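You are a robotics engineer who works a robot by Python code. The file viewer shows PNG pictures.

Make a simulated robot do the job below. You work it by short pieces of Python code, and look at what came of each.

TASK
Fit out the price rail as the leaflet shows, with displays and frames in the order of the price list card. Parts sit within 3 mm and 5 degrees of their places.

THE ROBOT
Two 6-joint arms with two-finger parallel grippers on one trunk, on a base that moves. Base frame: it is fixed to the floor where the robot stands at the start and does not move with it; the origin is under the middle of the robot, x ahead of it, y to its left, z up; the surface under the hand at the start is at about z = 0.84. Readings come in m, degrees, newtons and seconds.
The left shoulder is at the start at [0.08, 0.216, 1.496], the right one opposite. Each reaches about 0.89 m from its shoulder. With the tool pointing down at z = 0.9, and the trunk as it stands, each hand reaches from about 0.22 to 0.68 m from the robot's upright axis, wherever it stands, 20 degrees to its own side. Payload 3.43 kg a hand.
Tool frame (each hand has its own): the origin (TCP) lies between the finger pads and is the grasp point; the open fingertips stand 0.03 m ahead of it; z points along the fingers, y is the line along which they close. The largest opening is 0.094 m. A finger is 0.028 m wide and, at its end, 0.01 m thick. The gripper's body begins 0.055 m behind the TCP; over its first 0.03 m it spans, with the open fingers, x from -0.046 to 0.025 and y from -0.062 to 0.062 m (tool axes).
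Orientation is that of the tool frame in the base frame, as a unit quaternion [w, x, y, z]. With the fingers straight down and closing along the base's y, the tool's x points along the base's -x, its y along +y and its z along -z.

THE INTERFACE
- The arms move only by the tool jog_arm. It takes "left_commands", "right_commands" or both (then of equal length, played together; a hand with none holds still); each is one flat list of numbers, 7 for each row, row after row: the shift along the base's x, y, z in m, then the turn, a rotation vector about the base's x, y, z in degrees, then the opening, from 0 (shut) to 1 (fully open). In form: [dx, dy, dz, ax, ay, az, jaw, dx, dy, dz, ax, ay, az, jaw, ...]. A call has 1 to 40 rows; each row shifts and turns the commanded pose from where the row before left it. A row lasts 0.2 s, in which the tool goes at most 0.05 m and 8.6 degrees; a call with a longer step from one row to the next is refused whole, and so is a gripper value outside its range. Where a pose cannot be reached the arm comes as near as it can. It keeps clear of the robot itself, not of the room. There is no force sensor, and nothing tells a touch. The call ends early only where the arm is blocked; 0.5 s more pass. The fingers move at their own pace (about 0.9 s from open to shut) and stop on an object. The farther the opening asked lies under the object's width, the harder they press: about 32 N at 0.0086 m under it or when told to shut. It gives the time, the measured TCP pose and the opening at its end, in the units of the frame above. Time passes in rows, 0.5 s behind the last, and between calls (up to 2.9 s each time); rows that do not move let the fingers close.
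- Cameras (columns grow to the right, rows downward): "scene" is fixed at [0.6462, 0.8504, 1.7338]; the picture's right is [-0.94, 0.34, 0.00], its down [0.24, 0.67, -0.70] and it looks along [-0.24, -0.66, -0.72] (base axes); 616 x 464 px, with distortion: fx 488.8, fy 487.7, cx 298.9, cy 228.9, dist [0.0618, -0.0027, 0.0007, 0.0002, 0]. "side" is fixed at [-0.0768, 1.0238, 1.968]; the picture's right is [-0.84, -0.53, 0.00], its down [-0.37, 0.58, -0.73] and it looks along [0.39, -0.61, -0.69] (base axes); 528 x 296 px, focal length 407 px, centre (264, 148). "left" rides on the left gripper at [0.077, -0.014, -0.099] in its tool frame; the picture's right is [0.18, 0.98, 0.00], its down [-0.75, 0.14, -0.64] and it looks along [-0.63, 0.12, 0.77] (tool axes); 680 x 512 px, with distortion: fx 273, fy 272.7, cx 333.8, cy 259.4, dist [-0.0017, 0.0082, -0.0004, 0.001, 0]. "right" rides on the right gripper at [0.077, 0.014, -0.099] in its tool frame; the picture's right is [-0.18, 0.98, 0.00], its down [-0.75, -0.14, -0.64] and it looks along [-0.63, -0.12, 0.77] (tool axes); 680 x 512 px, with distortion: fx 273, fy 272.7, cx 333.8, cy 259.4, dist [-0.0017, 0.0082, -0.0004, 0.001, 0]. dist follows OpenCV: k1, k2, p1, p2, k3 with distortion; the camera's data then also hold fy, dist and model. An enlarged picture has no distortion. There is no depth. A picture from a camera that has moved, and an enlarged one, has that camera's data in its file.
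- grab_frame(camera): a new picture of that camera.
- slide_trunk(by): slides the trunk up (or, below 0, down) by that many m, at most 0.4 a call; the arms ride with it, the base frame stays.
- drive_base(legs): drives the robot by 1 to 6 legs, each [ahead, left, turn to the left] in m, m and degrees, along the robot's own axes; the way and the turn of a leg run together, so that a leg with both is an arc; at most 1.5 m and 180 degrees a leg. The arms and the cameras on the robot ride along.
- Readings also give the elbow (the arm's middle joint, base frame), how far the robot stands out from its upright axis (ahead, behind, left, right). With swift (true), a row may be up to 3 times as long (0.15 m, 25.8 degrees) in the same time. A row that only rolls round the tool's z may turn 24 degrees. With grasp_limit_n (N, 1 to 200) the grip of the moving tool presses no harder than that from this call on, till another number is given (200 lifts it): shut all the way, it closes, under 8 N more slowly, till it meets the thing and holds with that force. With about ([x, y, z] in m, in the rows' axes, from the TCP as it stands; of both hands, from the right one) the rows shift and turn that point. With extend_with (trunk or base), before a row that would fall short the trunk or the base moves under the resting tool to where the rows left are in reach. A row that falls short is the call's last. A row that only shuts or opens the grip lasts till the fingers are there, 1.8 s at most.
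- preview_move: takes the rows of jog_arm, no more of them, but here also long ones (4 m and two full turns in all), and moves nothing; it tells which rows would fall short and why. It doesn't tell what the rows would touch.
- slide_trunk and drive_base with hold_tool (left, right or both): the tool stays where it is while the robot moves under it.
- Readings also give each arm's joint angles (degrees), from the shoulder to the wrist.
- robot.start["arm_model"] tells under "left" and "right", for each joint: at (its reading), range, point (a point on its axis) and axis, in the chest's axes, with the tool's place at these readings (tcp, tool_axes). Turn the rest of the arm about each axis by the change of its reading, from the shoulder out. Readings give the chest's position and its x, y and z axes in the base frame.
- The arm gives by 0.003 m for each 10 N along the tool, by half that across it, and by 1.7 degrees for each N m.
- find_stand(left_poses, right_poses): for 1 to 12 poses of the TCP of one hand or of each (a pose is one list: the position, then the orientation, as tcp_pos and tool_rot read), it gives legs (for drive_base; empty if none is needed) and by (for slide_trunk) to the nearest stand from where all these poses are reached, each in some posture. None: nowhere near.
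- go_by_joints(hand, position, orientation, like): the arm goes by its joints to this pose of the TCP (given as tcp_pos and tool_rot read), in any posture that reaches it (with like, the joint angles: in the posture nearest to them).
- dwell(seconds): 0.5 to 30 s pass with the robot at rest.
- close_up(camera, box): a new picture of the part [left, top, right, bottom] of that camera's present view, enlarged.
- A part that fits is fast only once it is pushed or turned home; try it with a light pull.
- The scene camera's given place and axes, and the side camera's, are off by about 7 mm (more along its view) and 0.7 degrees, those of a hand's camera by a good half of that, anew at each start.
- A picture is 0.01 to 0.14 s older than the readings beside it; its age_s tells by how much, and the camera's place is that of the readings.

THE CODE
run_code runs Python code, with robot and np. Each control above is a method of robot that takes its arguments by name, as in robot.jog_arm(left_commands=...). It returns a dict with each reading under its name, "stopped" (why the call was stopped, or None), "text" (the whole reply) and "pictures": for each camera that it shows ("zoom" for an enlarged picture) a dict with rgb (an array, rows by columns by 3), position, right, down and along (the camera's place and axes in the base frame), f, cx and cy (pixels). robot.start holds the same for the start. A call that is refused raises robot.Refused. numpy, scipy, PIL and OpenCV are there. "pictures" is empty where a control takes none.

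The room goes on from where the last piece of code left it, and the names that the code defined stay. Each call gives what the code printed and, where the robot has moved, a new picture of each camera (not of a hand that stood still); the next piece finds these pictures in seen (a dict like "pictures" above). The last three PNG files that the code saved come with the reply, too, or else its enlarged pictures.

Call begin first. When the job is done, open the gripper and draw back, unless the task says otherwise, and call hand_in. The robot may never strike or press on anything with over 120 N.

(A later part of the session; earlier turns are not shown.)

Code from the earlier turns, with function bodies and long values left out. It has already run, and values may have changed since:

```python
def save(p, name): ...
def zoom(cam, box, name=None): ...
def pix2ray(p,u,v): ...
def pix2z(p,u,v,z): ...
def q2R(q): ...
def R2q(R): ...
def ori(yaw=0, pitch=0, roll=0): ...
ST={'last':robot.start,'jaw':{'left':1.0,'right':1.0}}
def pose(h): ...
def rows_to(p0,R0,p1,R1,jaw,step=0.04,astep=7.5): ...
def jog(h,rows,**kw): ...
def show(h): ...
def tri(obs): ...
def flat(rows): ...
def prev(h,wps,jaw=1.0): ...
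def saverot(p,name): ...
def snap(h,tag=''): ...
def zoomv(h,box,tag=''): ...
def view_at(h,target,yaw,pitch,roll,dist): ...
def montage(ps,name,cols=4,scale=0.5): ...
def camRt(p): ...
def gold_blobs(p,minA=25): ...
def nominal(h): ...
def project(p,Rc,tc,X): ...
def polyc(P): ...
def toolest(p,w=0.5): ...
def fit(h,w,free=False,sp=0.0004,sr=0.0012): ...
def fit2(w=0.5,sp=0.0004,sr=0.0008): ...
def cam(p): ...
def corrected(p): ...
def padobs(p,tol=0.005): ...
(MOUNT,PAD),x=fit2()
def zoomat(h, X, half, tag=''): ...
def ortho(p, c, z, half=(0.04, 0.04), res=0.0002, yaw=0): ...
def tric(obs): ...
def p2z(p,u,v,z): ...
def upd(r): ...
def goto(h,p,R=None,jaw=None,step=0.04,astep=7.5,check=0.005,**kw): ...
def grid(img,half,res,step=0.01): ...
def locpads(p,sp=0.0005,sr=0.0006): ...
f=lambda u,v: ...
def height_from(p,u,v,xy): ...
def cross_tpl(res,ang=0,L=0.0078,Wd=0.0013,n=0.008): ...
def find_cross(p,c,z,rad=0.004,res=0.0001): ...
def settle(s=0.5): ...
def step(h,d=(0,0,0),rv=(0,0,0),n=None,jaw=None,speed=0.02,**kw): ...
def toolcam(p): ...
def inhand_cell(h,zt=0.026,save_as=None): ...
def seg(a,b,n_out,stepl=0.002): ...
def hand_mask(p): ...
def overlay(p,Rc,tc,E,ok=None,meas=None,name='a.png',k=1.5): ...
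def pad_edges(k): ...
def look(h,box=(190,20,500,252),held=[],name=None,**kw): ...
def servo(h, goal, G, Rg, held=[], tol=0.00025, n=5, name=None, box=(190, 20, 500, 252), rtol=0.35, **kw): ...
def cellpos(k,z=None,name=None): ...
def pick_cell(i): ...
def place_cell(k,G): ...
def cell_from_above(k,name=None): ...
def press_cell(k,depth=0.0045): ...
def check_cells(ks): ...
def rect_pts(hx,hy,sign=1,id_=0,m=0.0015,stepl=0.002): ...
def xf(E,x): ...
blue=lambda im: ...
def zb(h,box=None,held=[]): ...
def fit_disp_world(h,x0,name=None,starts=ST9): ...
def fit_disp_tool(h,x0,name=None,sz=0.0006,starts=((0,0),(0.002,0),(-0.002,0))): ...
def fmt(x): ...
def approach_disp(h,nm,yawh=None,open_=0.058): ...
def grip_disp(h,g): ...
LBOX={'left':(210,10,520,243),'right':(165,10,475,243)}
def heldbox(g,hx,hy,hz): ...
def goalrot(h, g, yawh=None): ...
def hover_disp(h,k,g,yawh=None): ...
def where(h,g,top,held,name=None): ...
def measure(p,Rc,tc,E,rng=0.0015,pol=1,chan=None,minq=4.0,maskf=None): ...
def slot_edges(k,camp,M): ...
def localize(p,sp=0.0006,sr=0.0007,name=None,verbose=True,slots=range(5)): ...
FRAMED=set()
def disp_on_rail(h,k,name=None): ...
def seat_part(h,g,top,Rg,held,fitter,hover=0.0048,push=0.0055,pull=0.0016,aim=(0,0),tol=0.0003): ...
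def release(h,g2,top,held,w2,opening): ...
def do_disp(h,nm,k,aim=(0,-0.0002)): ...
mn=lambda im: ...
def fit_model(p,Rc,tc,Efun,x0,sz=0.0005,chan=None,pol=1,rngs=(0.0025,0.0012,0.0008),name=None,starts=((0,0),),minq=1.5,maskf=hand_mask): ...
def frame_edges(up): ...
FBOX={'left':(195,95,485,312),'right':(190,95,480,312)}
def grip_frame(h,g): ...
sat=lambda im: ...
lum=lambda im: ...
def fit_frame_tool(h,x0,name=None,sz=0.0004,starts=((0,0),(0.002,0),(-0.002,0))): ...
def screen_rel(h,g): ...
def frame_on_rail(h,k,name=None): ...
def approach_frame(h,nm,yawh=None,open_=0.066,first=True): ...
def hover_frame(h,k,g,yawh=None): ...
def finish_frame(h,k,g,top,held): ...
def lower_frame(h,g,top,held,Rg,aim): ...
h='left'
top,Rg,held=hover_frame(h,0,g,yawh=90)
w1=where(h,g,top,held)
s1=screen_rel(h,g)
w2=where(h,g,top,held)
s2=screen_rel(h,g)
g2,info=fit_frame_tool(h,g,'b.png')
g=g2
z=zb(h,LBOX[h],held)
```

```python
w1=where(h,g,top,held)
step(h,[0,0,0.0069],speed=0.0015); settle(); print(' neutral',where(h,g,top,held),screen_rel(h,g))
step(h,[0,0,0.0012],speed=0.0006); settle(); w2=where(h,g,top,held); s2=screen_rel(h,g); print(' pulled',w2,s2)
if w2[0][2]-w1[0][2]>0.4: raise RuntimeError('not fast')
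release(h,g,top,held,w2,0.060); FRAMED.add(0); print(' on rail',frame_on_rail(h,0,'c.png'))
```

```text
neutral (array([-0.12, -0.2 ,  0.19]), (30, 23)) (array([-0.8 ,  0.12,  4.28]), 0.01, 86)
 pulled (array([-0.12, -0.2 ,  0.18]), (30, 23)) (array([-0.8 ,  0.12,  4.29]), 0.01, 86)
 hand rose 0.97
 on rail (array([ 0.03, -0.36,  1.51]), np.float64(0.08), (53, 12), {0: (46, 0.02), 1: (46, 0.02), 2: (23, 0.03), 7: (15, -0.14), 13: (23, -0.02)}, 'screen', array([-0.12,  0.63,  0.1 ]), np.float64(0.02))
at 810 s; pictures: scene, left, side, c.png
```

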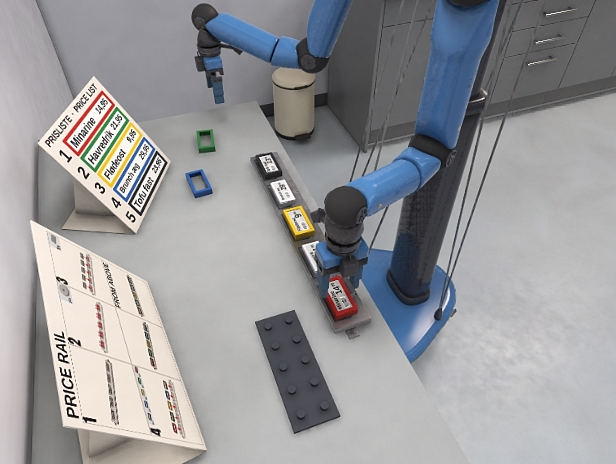

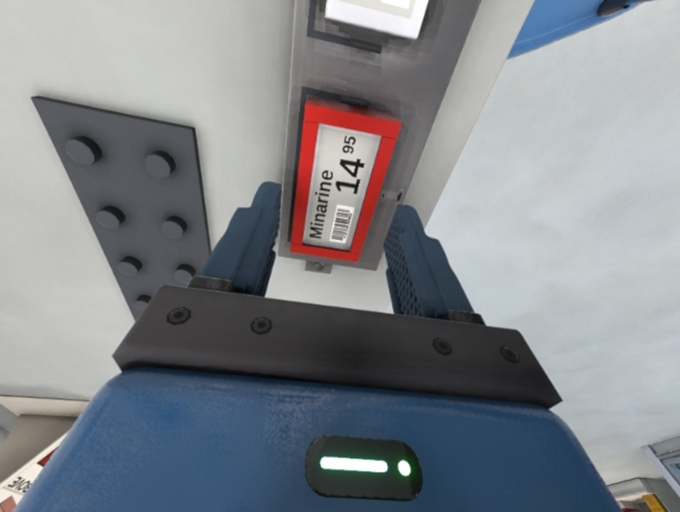

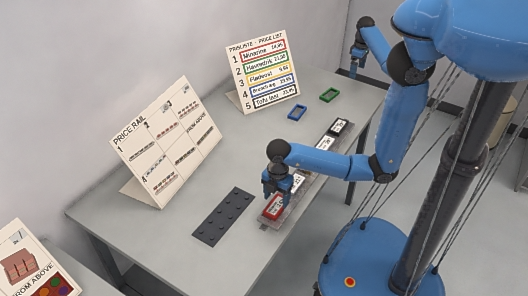

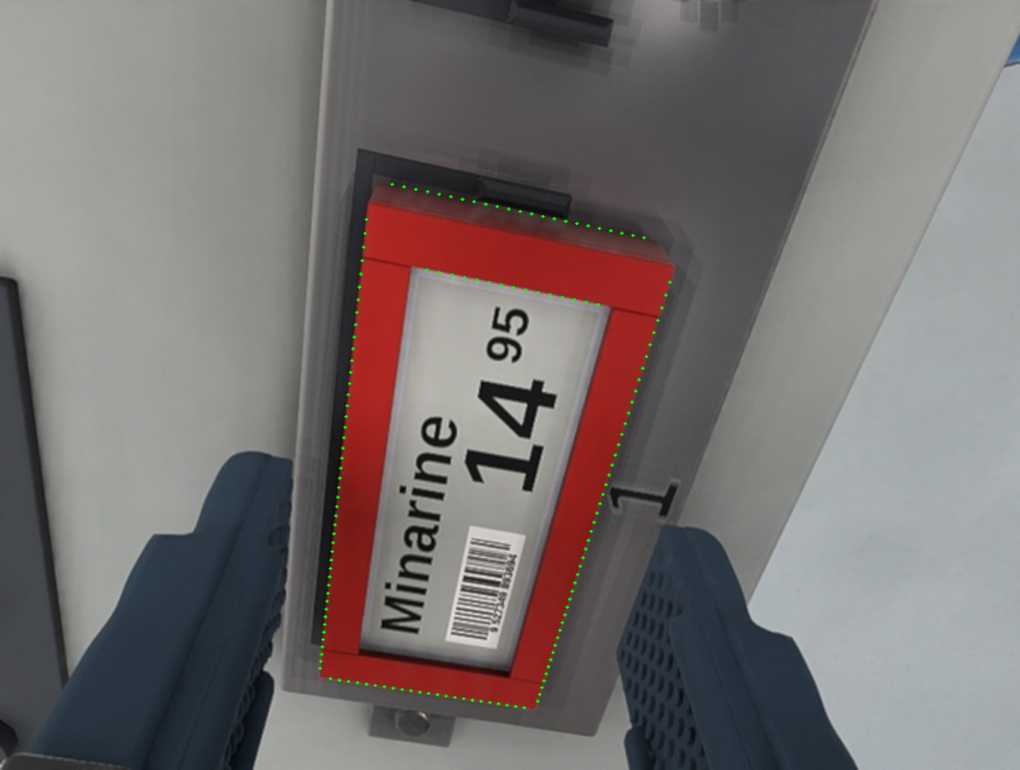

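```python
step(h,[0,0,-0.030],speed=0.006); settle()
g3,info=fit_frame_tool(h,g+[0,0,0.003,0],'a.png',sz=0.002); print(fmt(g3),info); print(screen_rel(h,g3))
z=zb(h,FBOX[h]); 
for ch,nm in ((sat,'sat'),(mn,'mn'),(lambda im: im[...,1],'g')):
    x,info=fit_model(z,*MOUNT[h],frame_edges(-1),g3,sz=0.002,chan=ch,minq=1.0,rngs=(0.001,0.001,0.0008)); print(nm,fmt(x),info)
print(where(h,g3,top,heldbox(g3,0.0482,0.0252,0.018)))
```

```text
(array([ 0.37, -0.24, 20.87]), 90.07) {0: (46, 0.0), 1: (46, 0.0), 7: (15, -0.05), 13: (23, -0.04)}
(array([-0.88,  0.13,  4.48]), 0.02, 86)
sat (array([ 0.37, -0.24, 20.86]), 90.07) {0: (46, -0.0), 1: (46, 0.0), 7: (15, -0.05), 13: (23, -0.03)}
mn (array([ 0.09, -0.02, 21.79]), 90.14) {0: (46, -0.0), 1: (38, -0.03), 7: (15, 0.0), 13: (7, 0.07)}
g (array([ 0.08, -0.02, 21.79]), 90.15) {0: (46, -0.0), 1: (31, -0.03), 7: (15, 0.0), 13: (6, 0.08)}
(array([-0.11, -0.27,  0.28]), (33, 23))
at 812 s; pictures: scene, left, side, a.png
```

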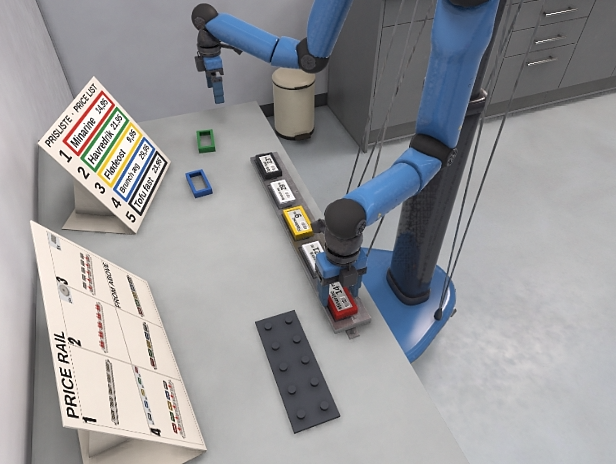

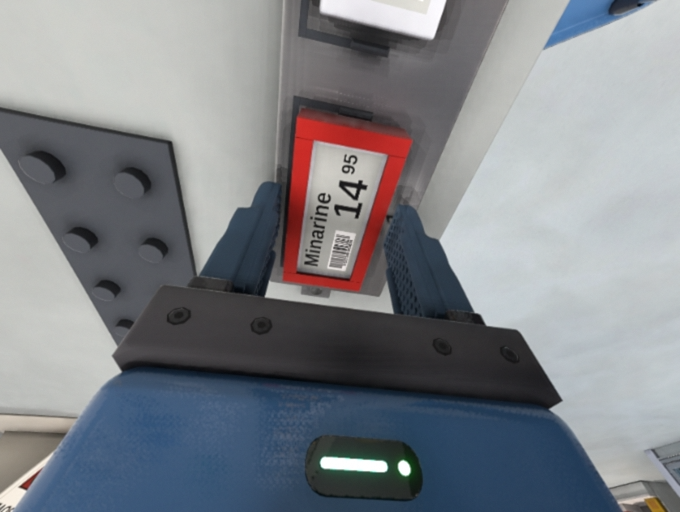

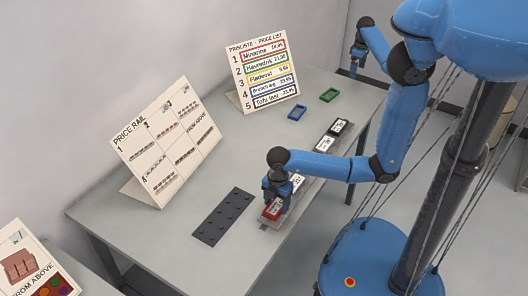

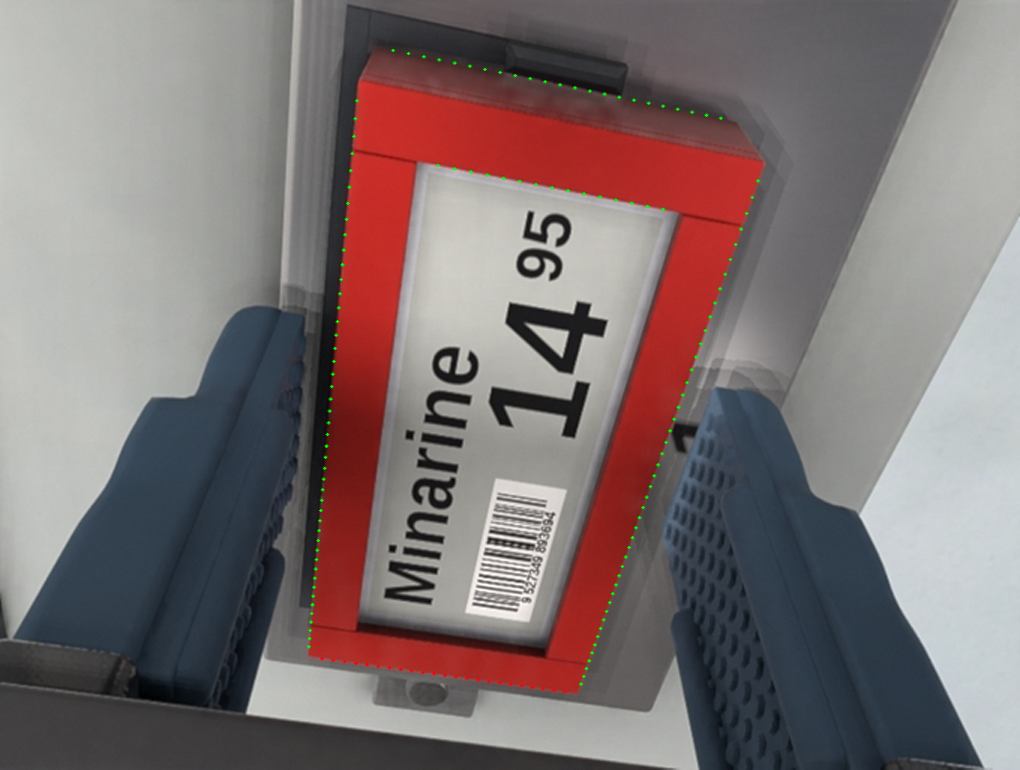

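```python
step(h,[0,0,0.045],speed=0.01); goto('left',[0.42,0.42,0.96],ori(0))
def lower_frame(h,g,top,held,Rg,aim):
    z,t,R,err=servo(h,top+[aim[0],aim[1],0.0165],g[:3],Rg,held,tol=0.00042,n=7,box=LBOX[h])
    if np.abs(err[:2]).max()>0.0007: raise RuntimeError('not aligned')
    zc=0.0165-err[2]
    for goal in (0.012,0.006,0.002):
        w=where(h,g,top,held)[0]/1000; dxy=(np.array(aim)-w[:2])*0.5*(goal<0.012)
        step(h,[dxy[0],dxy[1],goal-zc],speed=0.0015); zc=goal; settle()
        g2,info=fit_frame_tool(h,g,starts=((0,0),)); w=where(h,g,top,held,'a.png'); print(' at',goal,w,((g2-g)*1000).round(1))
        if w[0][2]>goal*1000+1.6 or np.abs(g2[:3]-g[:3]).max()>0.0016: raise RuntimeError('hung up')
    z2=w[0][2]
    step(h,[0,0,-0.0035],speed=0.001); settle(); w=where(h,g,top,held,'a.png'); print(' down',w)
    if w[0][2]>1.6: raise RuntimeError('not down')
    return 0.0035-(z2-w[0][2])/1000
def finish_frame(h,k,g,top,held,over):
    s0=screen_rel(h,g); step(h,[0,0,-0.006],speed=0.0012); settle(); w1=where(h,g,top,held); s1=screen_rel(h,g); print(' pushed',w1,s0,s1,'over',over)
    step(h,[0,0,0.006+over+0.0012],speed=0.0015); settle(); w2=where(h,g,top,held); s2=screen_rel(h,g); print(' pulled',w2,s2)
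    if s2[0][2]-s1[0][2]>0.4 or w2[0][2]-w1[0][2]>0.7: raise RuntimeError('not fast')
    release(h,g,top,held,w2,0.060); FRAMED.add(k); print(' on rail',frame_on_rail(h,k,'c.png'))
h='right'; ST['chan']=sat
LBOX['right']=(180,10,490,243)
goto(h,[0.47,-0.33,0.95],ori(-60),jaw=0.066/0.094)
g=approach_frame(h,'blue',yawh=-90); g=grip_frame(h,g); top,Rg,held=hover_frame(h,3,g,yawh=-90); show(h)
```

```text
hover (array([ 554.96, -245.14,  858.09]), 3.69) {0: (46, 0.01), 1: (46, 0.01), 3: (23, 0.0), 6: (15, -0.21), 12: (23, -0.04)}
 around (array([-0.19,  0.84, 19.25]), 90.27) {0: (45, -0.02), 1: (45, -0.03), 7: (15, -0.2), 13: (23, -0.04)}
 held (array([-0.39,  0.31, 19.06]), 90.19) {0: (12, 0.06), 1: (24, 0.03), 7: (15, -0.15), 13: (23, -0.04)} 0.0494
  servo err [ 2.54 -0.9  -3.13] rot [-0.14  0.02  0.03] (40, 23)
  servo err [-0.15 -0.1   0.81] rot [-0.2   0.08  0.04] (36, 23)
  servo err [ 0.61 -0.47  0.07] rot [-0.17  0.03 -0.01] (36, 23)
  servo err [ 0.    0.64 -1.33] rot [-0.21  0.1   0.02] (37, 23)
right [ 0.3537 -0.1098  0.9126] ypr [-89.92   0.24   0.08] w 0.0494 J [-36.9, -2.1, 0.0, 104.8, 0.1, -102.6, 126.8] t 833.5
at 834 s; pictures: scene, right, left, side, b.png, a.png
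```

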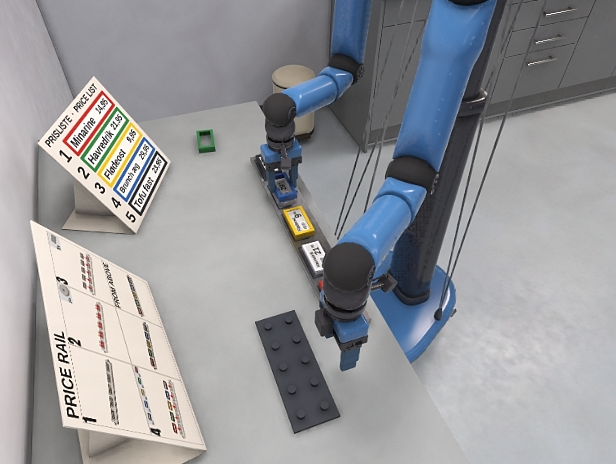

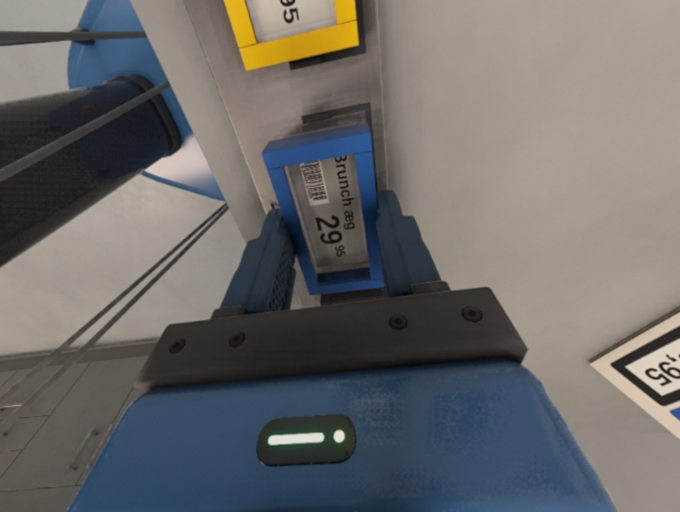

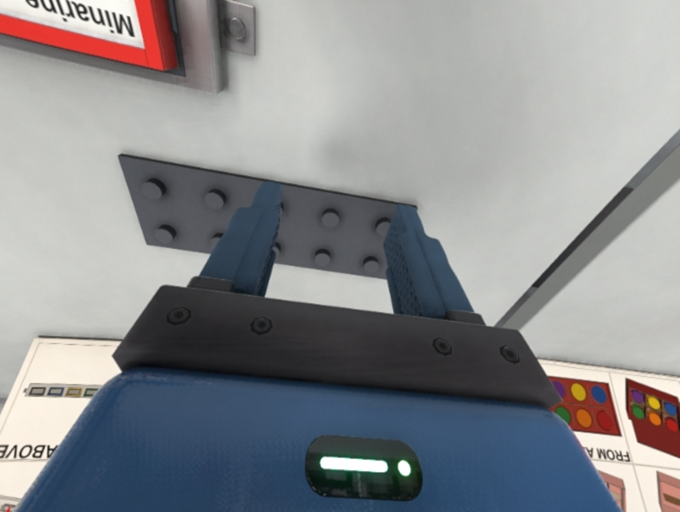

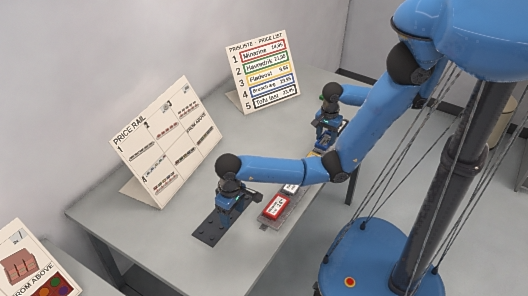

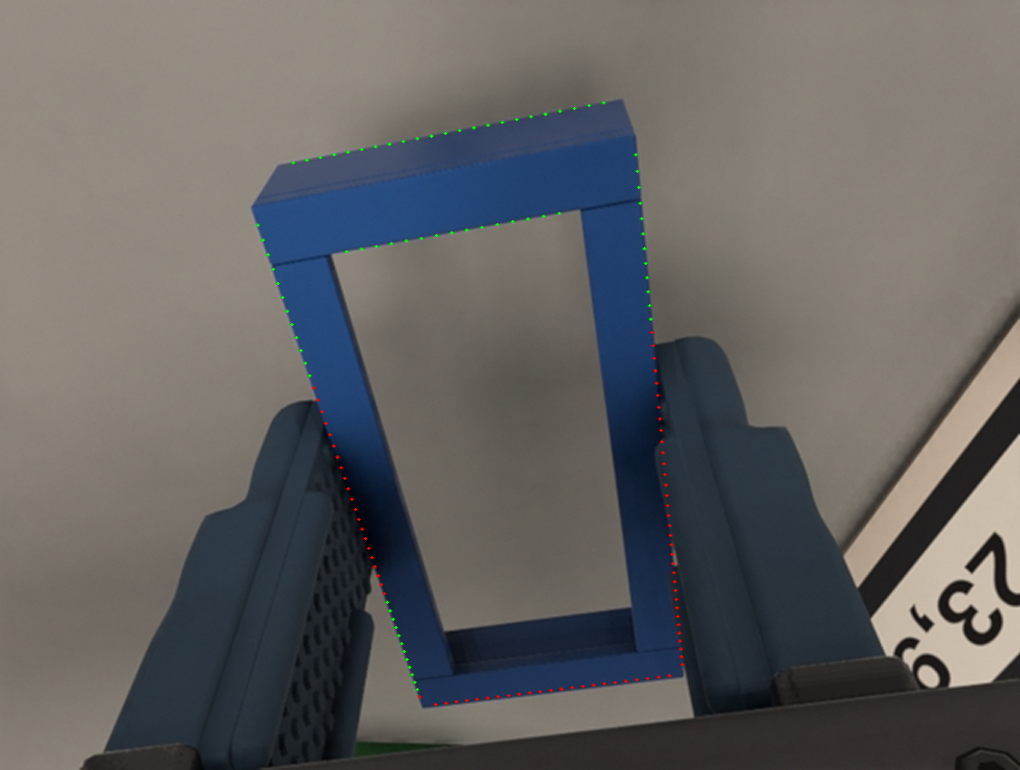

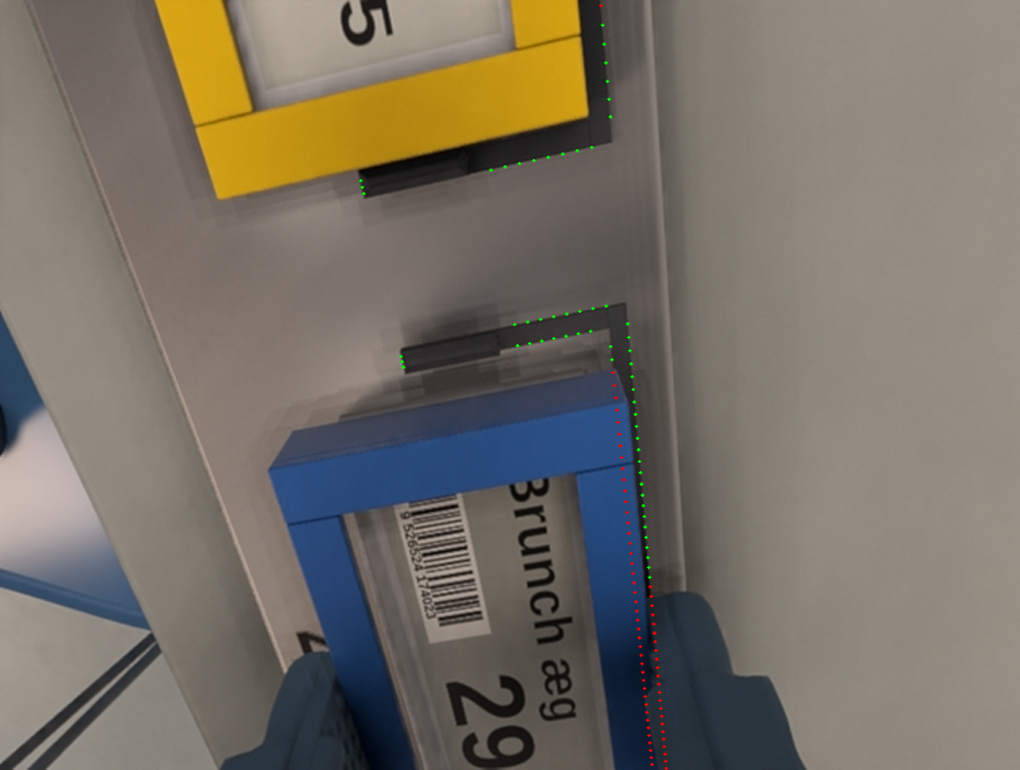

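```python
over=lower_frame(h,g,top,held,Rg,(-0.0001,0.0)); finish_frame(h,3,g,top,held,over)
```

```text
servo err [-0.09  0.64 -2.33] rot [-0.21  0.1   0.02] (37, 23)
  servo err [-0.64 -0.27  0.7 ] rot [-0.21  0.09  0.03] (26, 23)
  servo err [ 0.13 -0.73 -0.23] rot [-0.18  0.02  0.04] (36, 23)
  servo err [0.34 0.19 0.31] rot [-0.21  0.1   0.  ] (35, 23)
 at 0.012 (array([-0.03,  0.06, 12.63]), (35, 23)) [ 0.   0.1 -0.2  0.6]
 at 0.006 (array([-0.06, -0.18,  5.86]), (32, 23)) [ 0.   0.1 -0.2  0.9]
 at 0.002 (array([-0.07, -0.71,  2.01]), (32, 22)) [ 0.2  0.1 -0.2  0.8]
 down (array([-0.22, -0.07, -0.34]), (28, 16))
 pushed (array([-0.16, -0.1 , -0.52]), (28, 16)) (array([ 0.4 , -0.08,  4.92]), -0.12, 53) (array([ 0.45, -0.08,  4.71]), -0.14, 53) over 0.0011500000000000004
 pulled (array([-0.15, -0.1 , -0.5 ]), (27, 16)) (array([ 0.45, -0.07,  4.7 ]), -0.14, 53)
 hand rose 1.4
 on rail (array([0.22, 0.06, 0.17]), np.float64(0.01), (58, 24), {0: (46, -0.03), 1: (46, -0.03), 3: (21, 0.17), 6: (14, -0.24), 12: (18, -0.03)}, 'screen', array([-0.06,  1.22, -0.1 ]), np.float64(0.17))
at 850 s; pictures: scene, right, side, a.png, c.png
```

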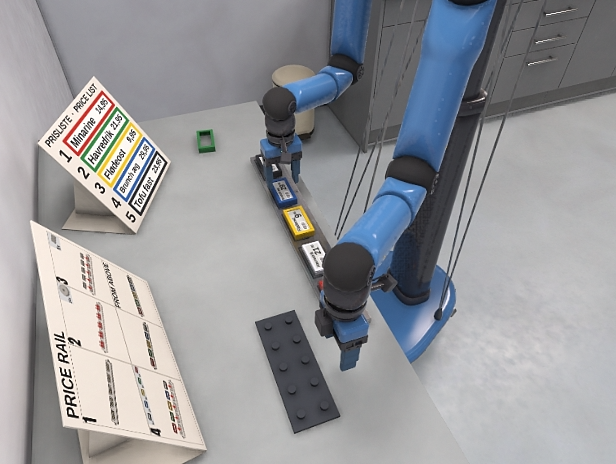

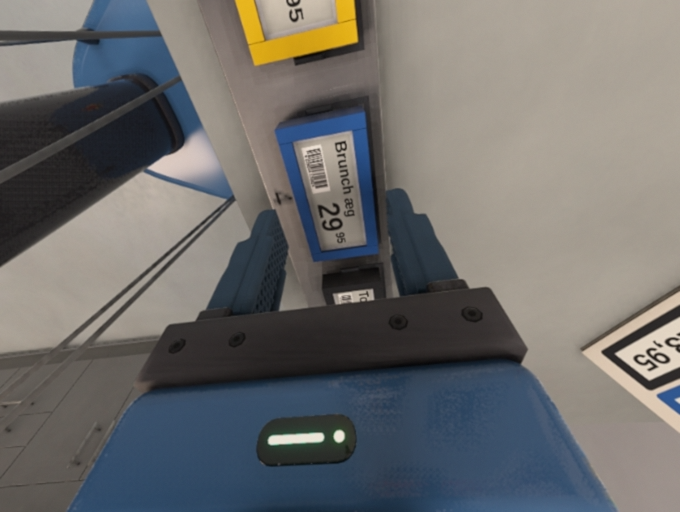

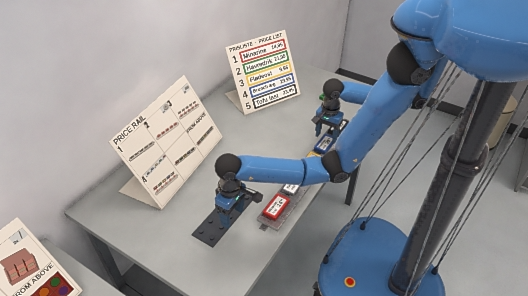

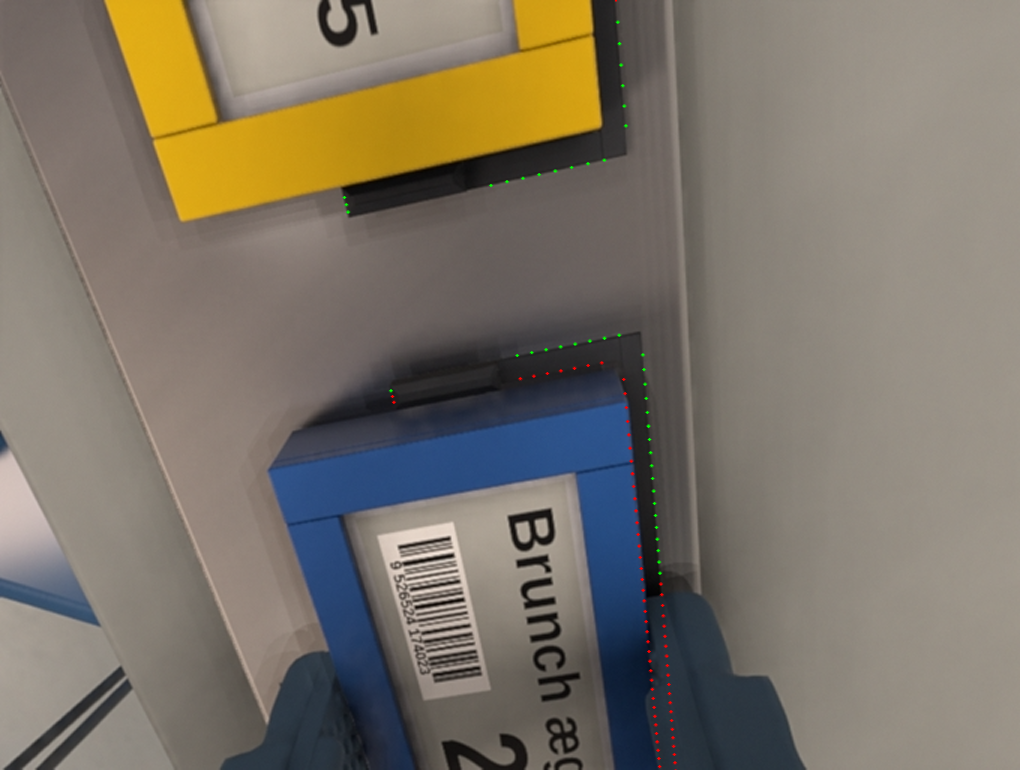

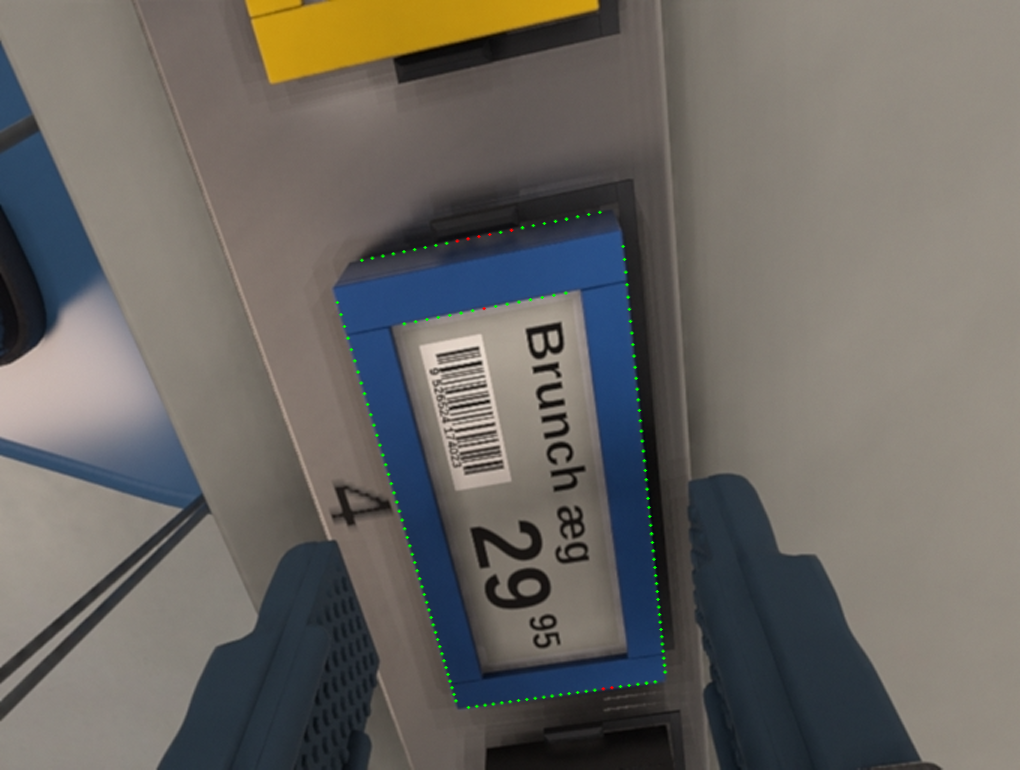

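```python
p,_=pose(h); goto(h,[p[0],p[1],0.95]); goto(h,[0.42,-0.40,0.95],ori(-90))
r=upd(robot.drive_base(legs=[[0,0.10,0]])); settle(2.0); print(ST['last']['robot x, y, heading']); show('right'); show('left')
g=approach_frame(h,'green',yawh=-90); g=grip_frame(h,g)
t=prev(h,[([0.3533,0.1407,0.94],ori(-90)),([0.3533,0.1407,0.885],ori(-90))],0.0)
```

```text
[-0.0027, -0.0054, 0.3]
right [ 0.4186 -0.3001  0.9491] ypr [-89.84  -0.16   0.16] w 0.0604 J [13.9, -0.1, 0.0, 109.5, -0.1, -109.1, 76.0] t 856.5
left [0.4223 0.5228 0.9576] ypr [ 0.   -0.11 -0.34] w 0.0605 J [42.1, 17.3, 0.0, 88.8, 0.3, -106.3, -42.1] t 856.5
 hover (array([ 491.43, -440.67,  858.69]), -8.35) {0: (46, -0.02), 1: (46, -0.02), 3: (23, 0.04), 6: (15, -0.23), 12: (23, 0.01)}
 around (array([-0.52,  0.91, 18.25]), 89.84) {0: (45, 0.02), 1: (45, 0.03), 7: (15, -0.04), 13: (23, -0.17)}
 held (array([-0.02,  0.18, 18.08]), 89.92) {0: (12, 0.06), 1: (23, 0.03), 7: (15, -0.12), 13: (23, -0.09)} 0.0493
17 every row is in reach
at 866 s; pictures: scene, right, left, side, a.png, b.png
```

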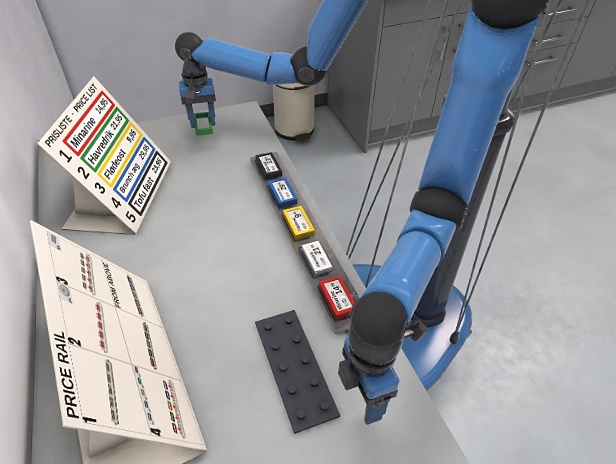

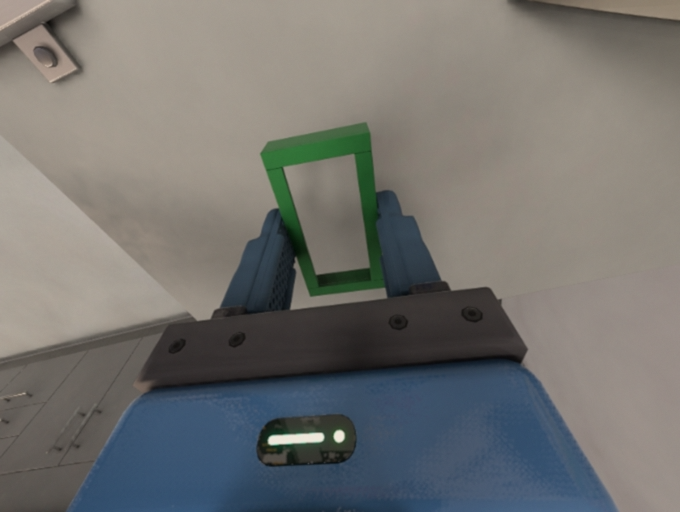

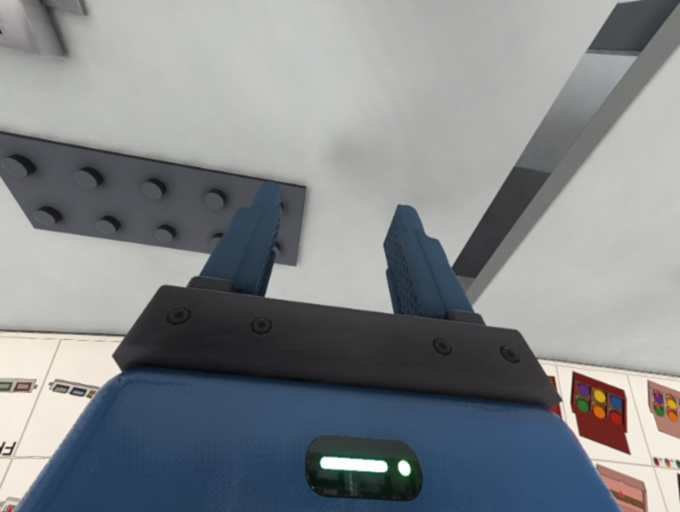

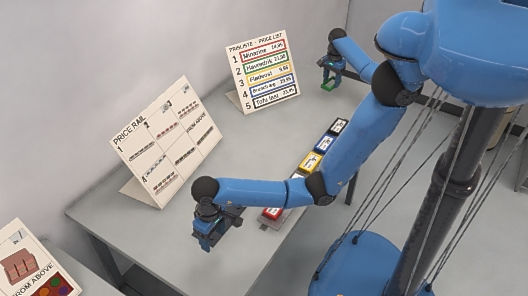

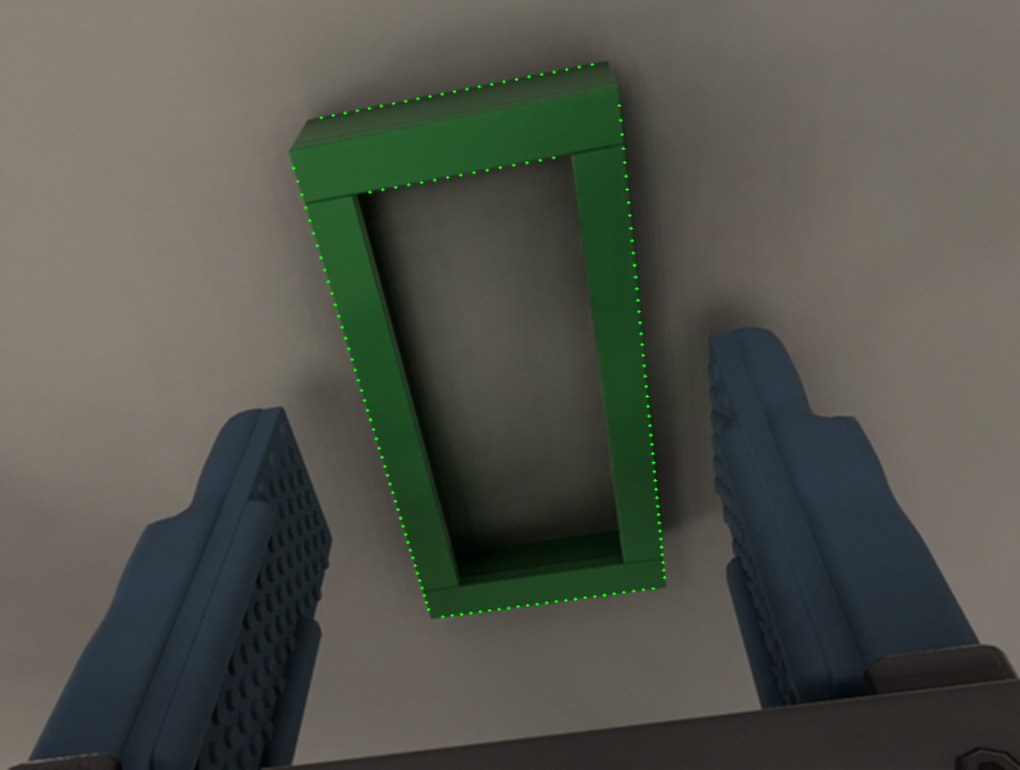

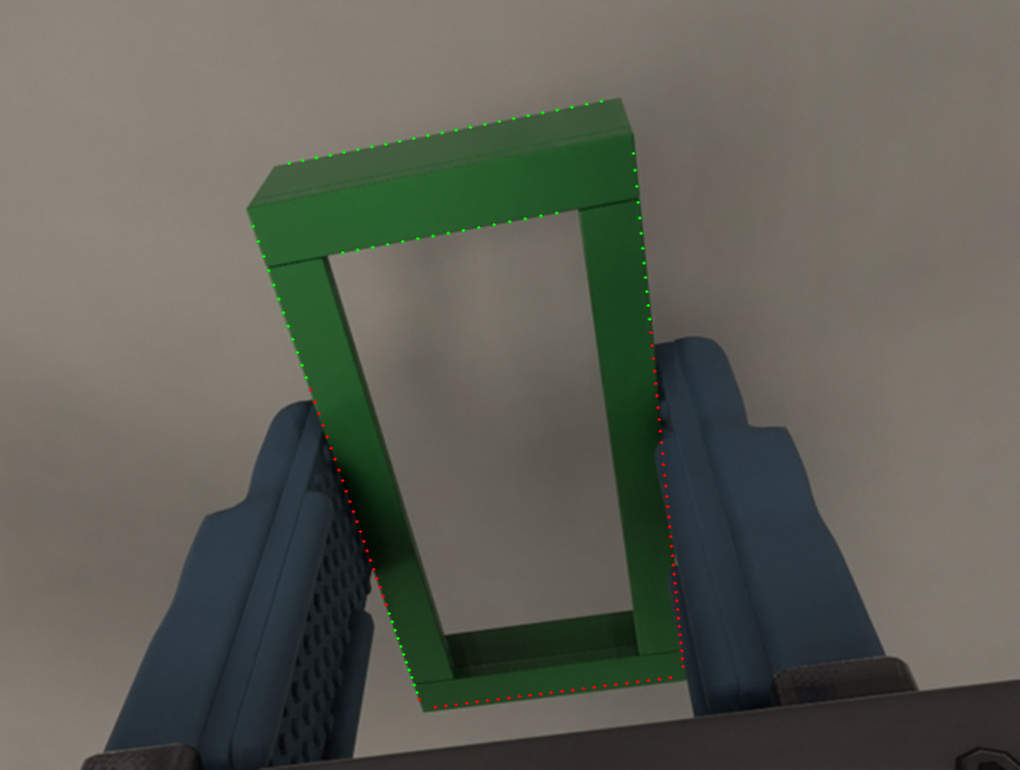

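```python
BIAS=np.array([-0.0002,0,0])
top,Rg,held=hover_frame(h,1,g,yawh=-90); show(h)
z,t,R=look(h,box=LBOX[h],held=held,name='a.png')
```

```text
servo err [-0.93 -0.71 -3.88] rot [ 0.07  0.12 -0.26] (20, 23)
  servo err [-0.05 -0.21  0.79] rot [ 0.07  0.06 -0.29] (36, 23)
right [0.3536 0.1404 0.9084] ypr [-89.84  -0.08   0.08] w 0.0493 J [-52.6, 15.0, 0.0, 83.1, -0.1, -98.1, 142.4] t 872.7
  loc e [ 0.31  0.11 -0.1   0.   -0.02 -0.08] n 59 good x,y 36 23 sd [0.08 0.11 0.44] {3: -0.03, 4: 0.0, 5: 0.05, 6: -0.02, 7: 0.02}
at 873 s; pictures: scene, right, side, a.png
```

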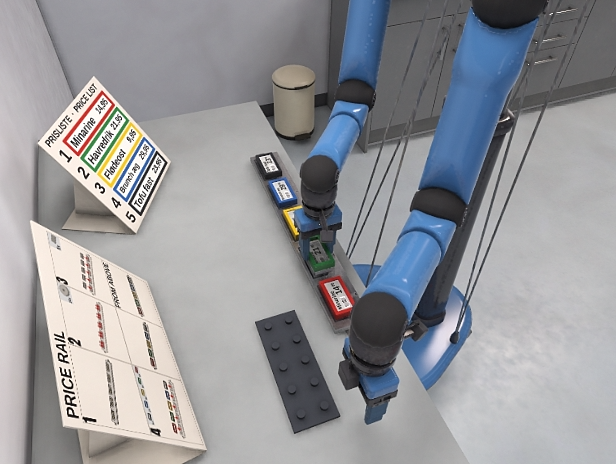

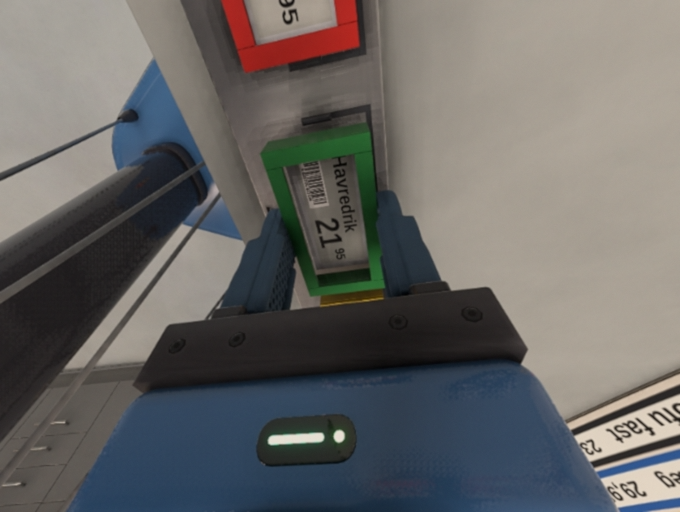

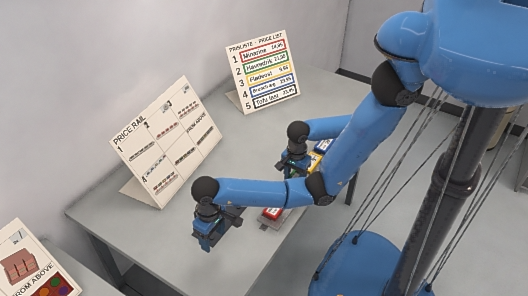

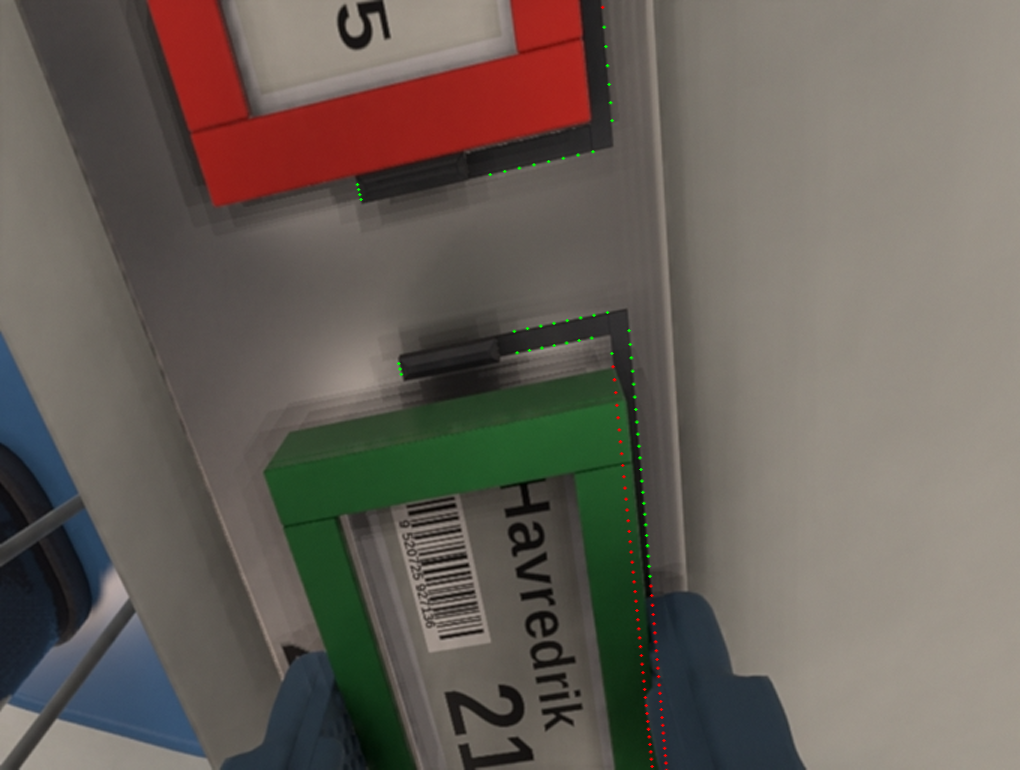

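```python
over=lower_frame(h,g,top,held,Rg,(-0.0001,0.0)); finish_frame(h,1,g,top,held,over)
```

```text
servo err [-0.15 -0.21 -0.21] rot [ 0.07  0.06 -0.29] (36, 23)
 at 0.012 (array([ 0.17,  0.08, 13.96]), (35, 23)) [ 0.1  0.2 -0.3  0. ]
Traceback (most recent call last):
  File "code91", line 1, in <module>
    over=lower_frame(h,g,top,held,Rg,(-0.0001,0.0)); finish_frame(h,1,g,top,held,over)
  File "code87", line 10, in lower_frame
    if w[0][2]>goal*1000+1.6 or np.abs(g2[:3]-g[:3]).max()>0.0016: raise RuntimeError('hung up')
                                                                   ^^^^^^^^^^^^^^^^^^^^^^^^^^^^^
RuntimeError: hung up
at 874 s; pictures: scene, right, side, a.png
```

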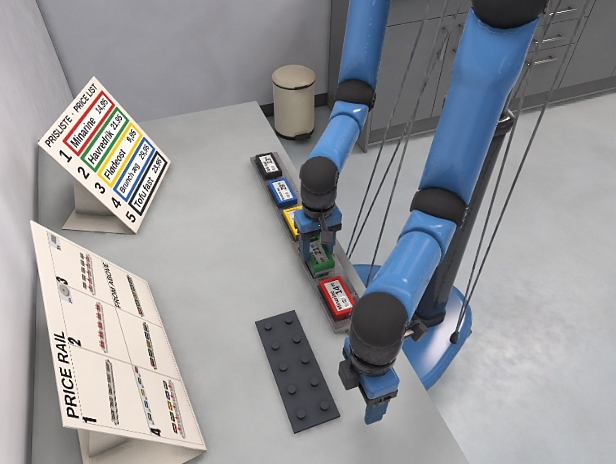

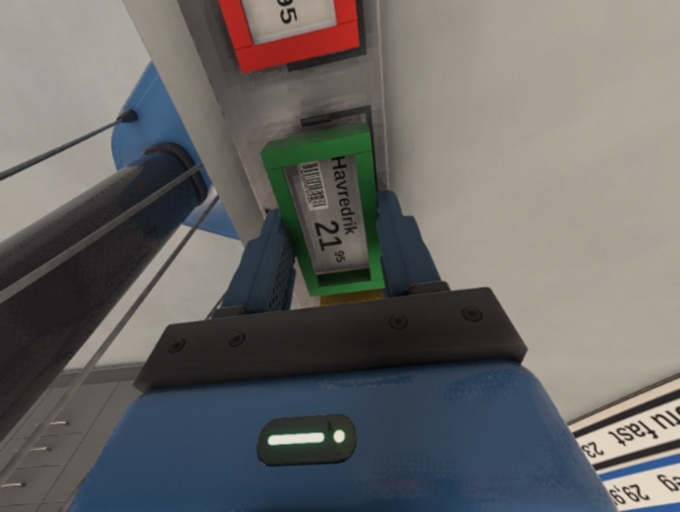

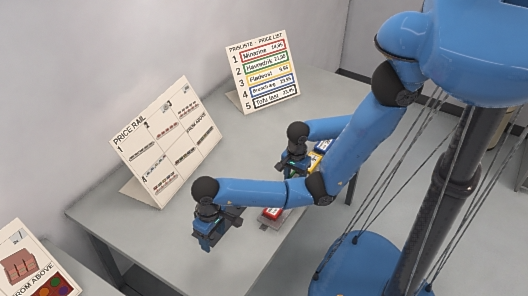

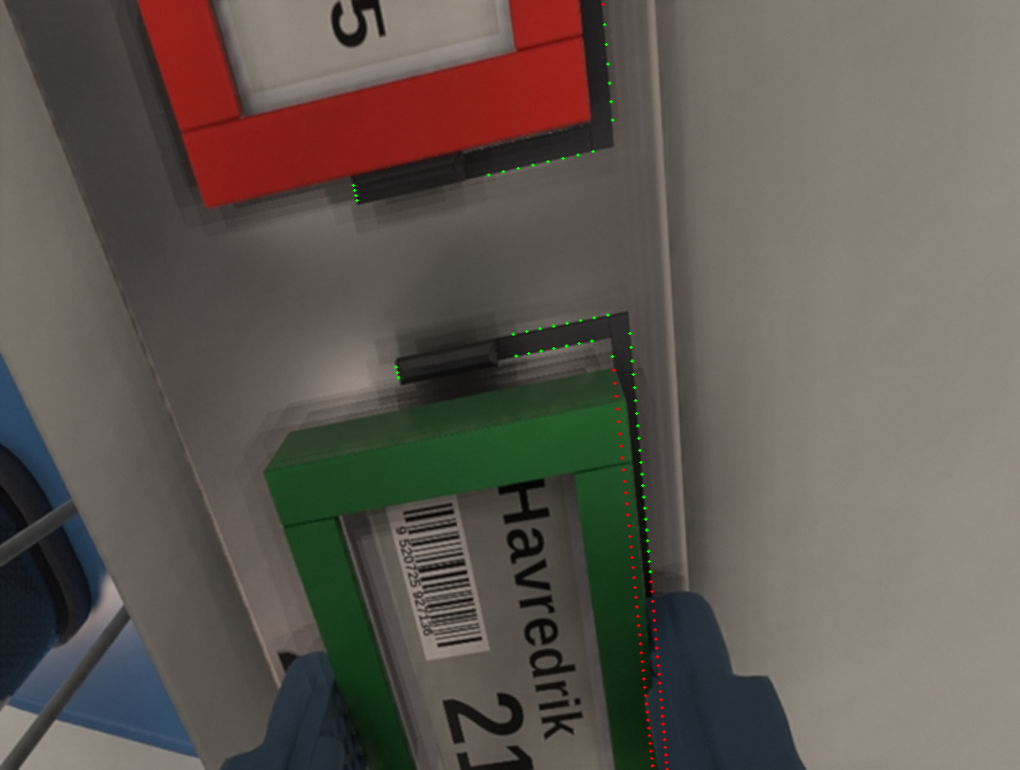

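```python
step(h,[0,0,0.005],speed=0.0015); settle()
g2,info=fit_frame_tool(h,g,'b.png'); print(fmt(g2),info,where(h,g,top,held))
Rg=goalrot(h,g,-90)
z,t,R,err=servo(h,top+[-0.0002,-0.0001,0.0165],g[:3],Rg,held,tol=0.00035,n=6,box=LBOX[h],rtol=0.2)
for dz in (0.002,0.0015,0.0015):
    step(h,[0,0,-dz],speed=0.001); settle(); print(where(h,g,top,held,'a.png'))
```

```text
(array([ 0.09,  0.36, 17.84]), 89.91) {0: (12, 0.06), 1: (24, 0.05), 7: (15, -0.06), 13: (23, -0.13)} (array([ 0.5 ,  0.05, 16.  ]), (26, 23))
  servo err [-0.7  -0.15  0.5 ] rot [ 0.07  0.08 -0.25] (26, 23)
  servo err [ 0.1   0.04 -0.14] rot [ 0.08  0.05 -0.28] (36, 23)
  servo err [ 0.02 -0.15 -0.07] rot [0.1  0.05 0.32] (36, 23)
  servo err [ 0.72 -0.52  0.18] rot [-0.46  0.22 -0.31] (37, 23)
  servo err [-0.03  0.56 -0.62] rot [0.11 0.01 0.21] (38, 23)
  servo err [-0.28  0.34 -0.31] rot [0.11 0.01 0.21] (37, 23)
  servo err [ 0.42 -0.04  0.07] rot [-0.14 -0.47 -0.24] (36, 23)
(array([-0.27,  0.14, 14.17]), (35, 23))
(array([ 0.08,  0.34, 12.49]), (35, 23))
(array([ 0.23,  0.5 , 11.49]), (33, 23))
at 885 s; pictures: scene, side, b.png, a.png
```

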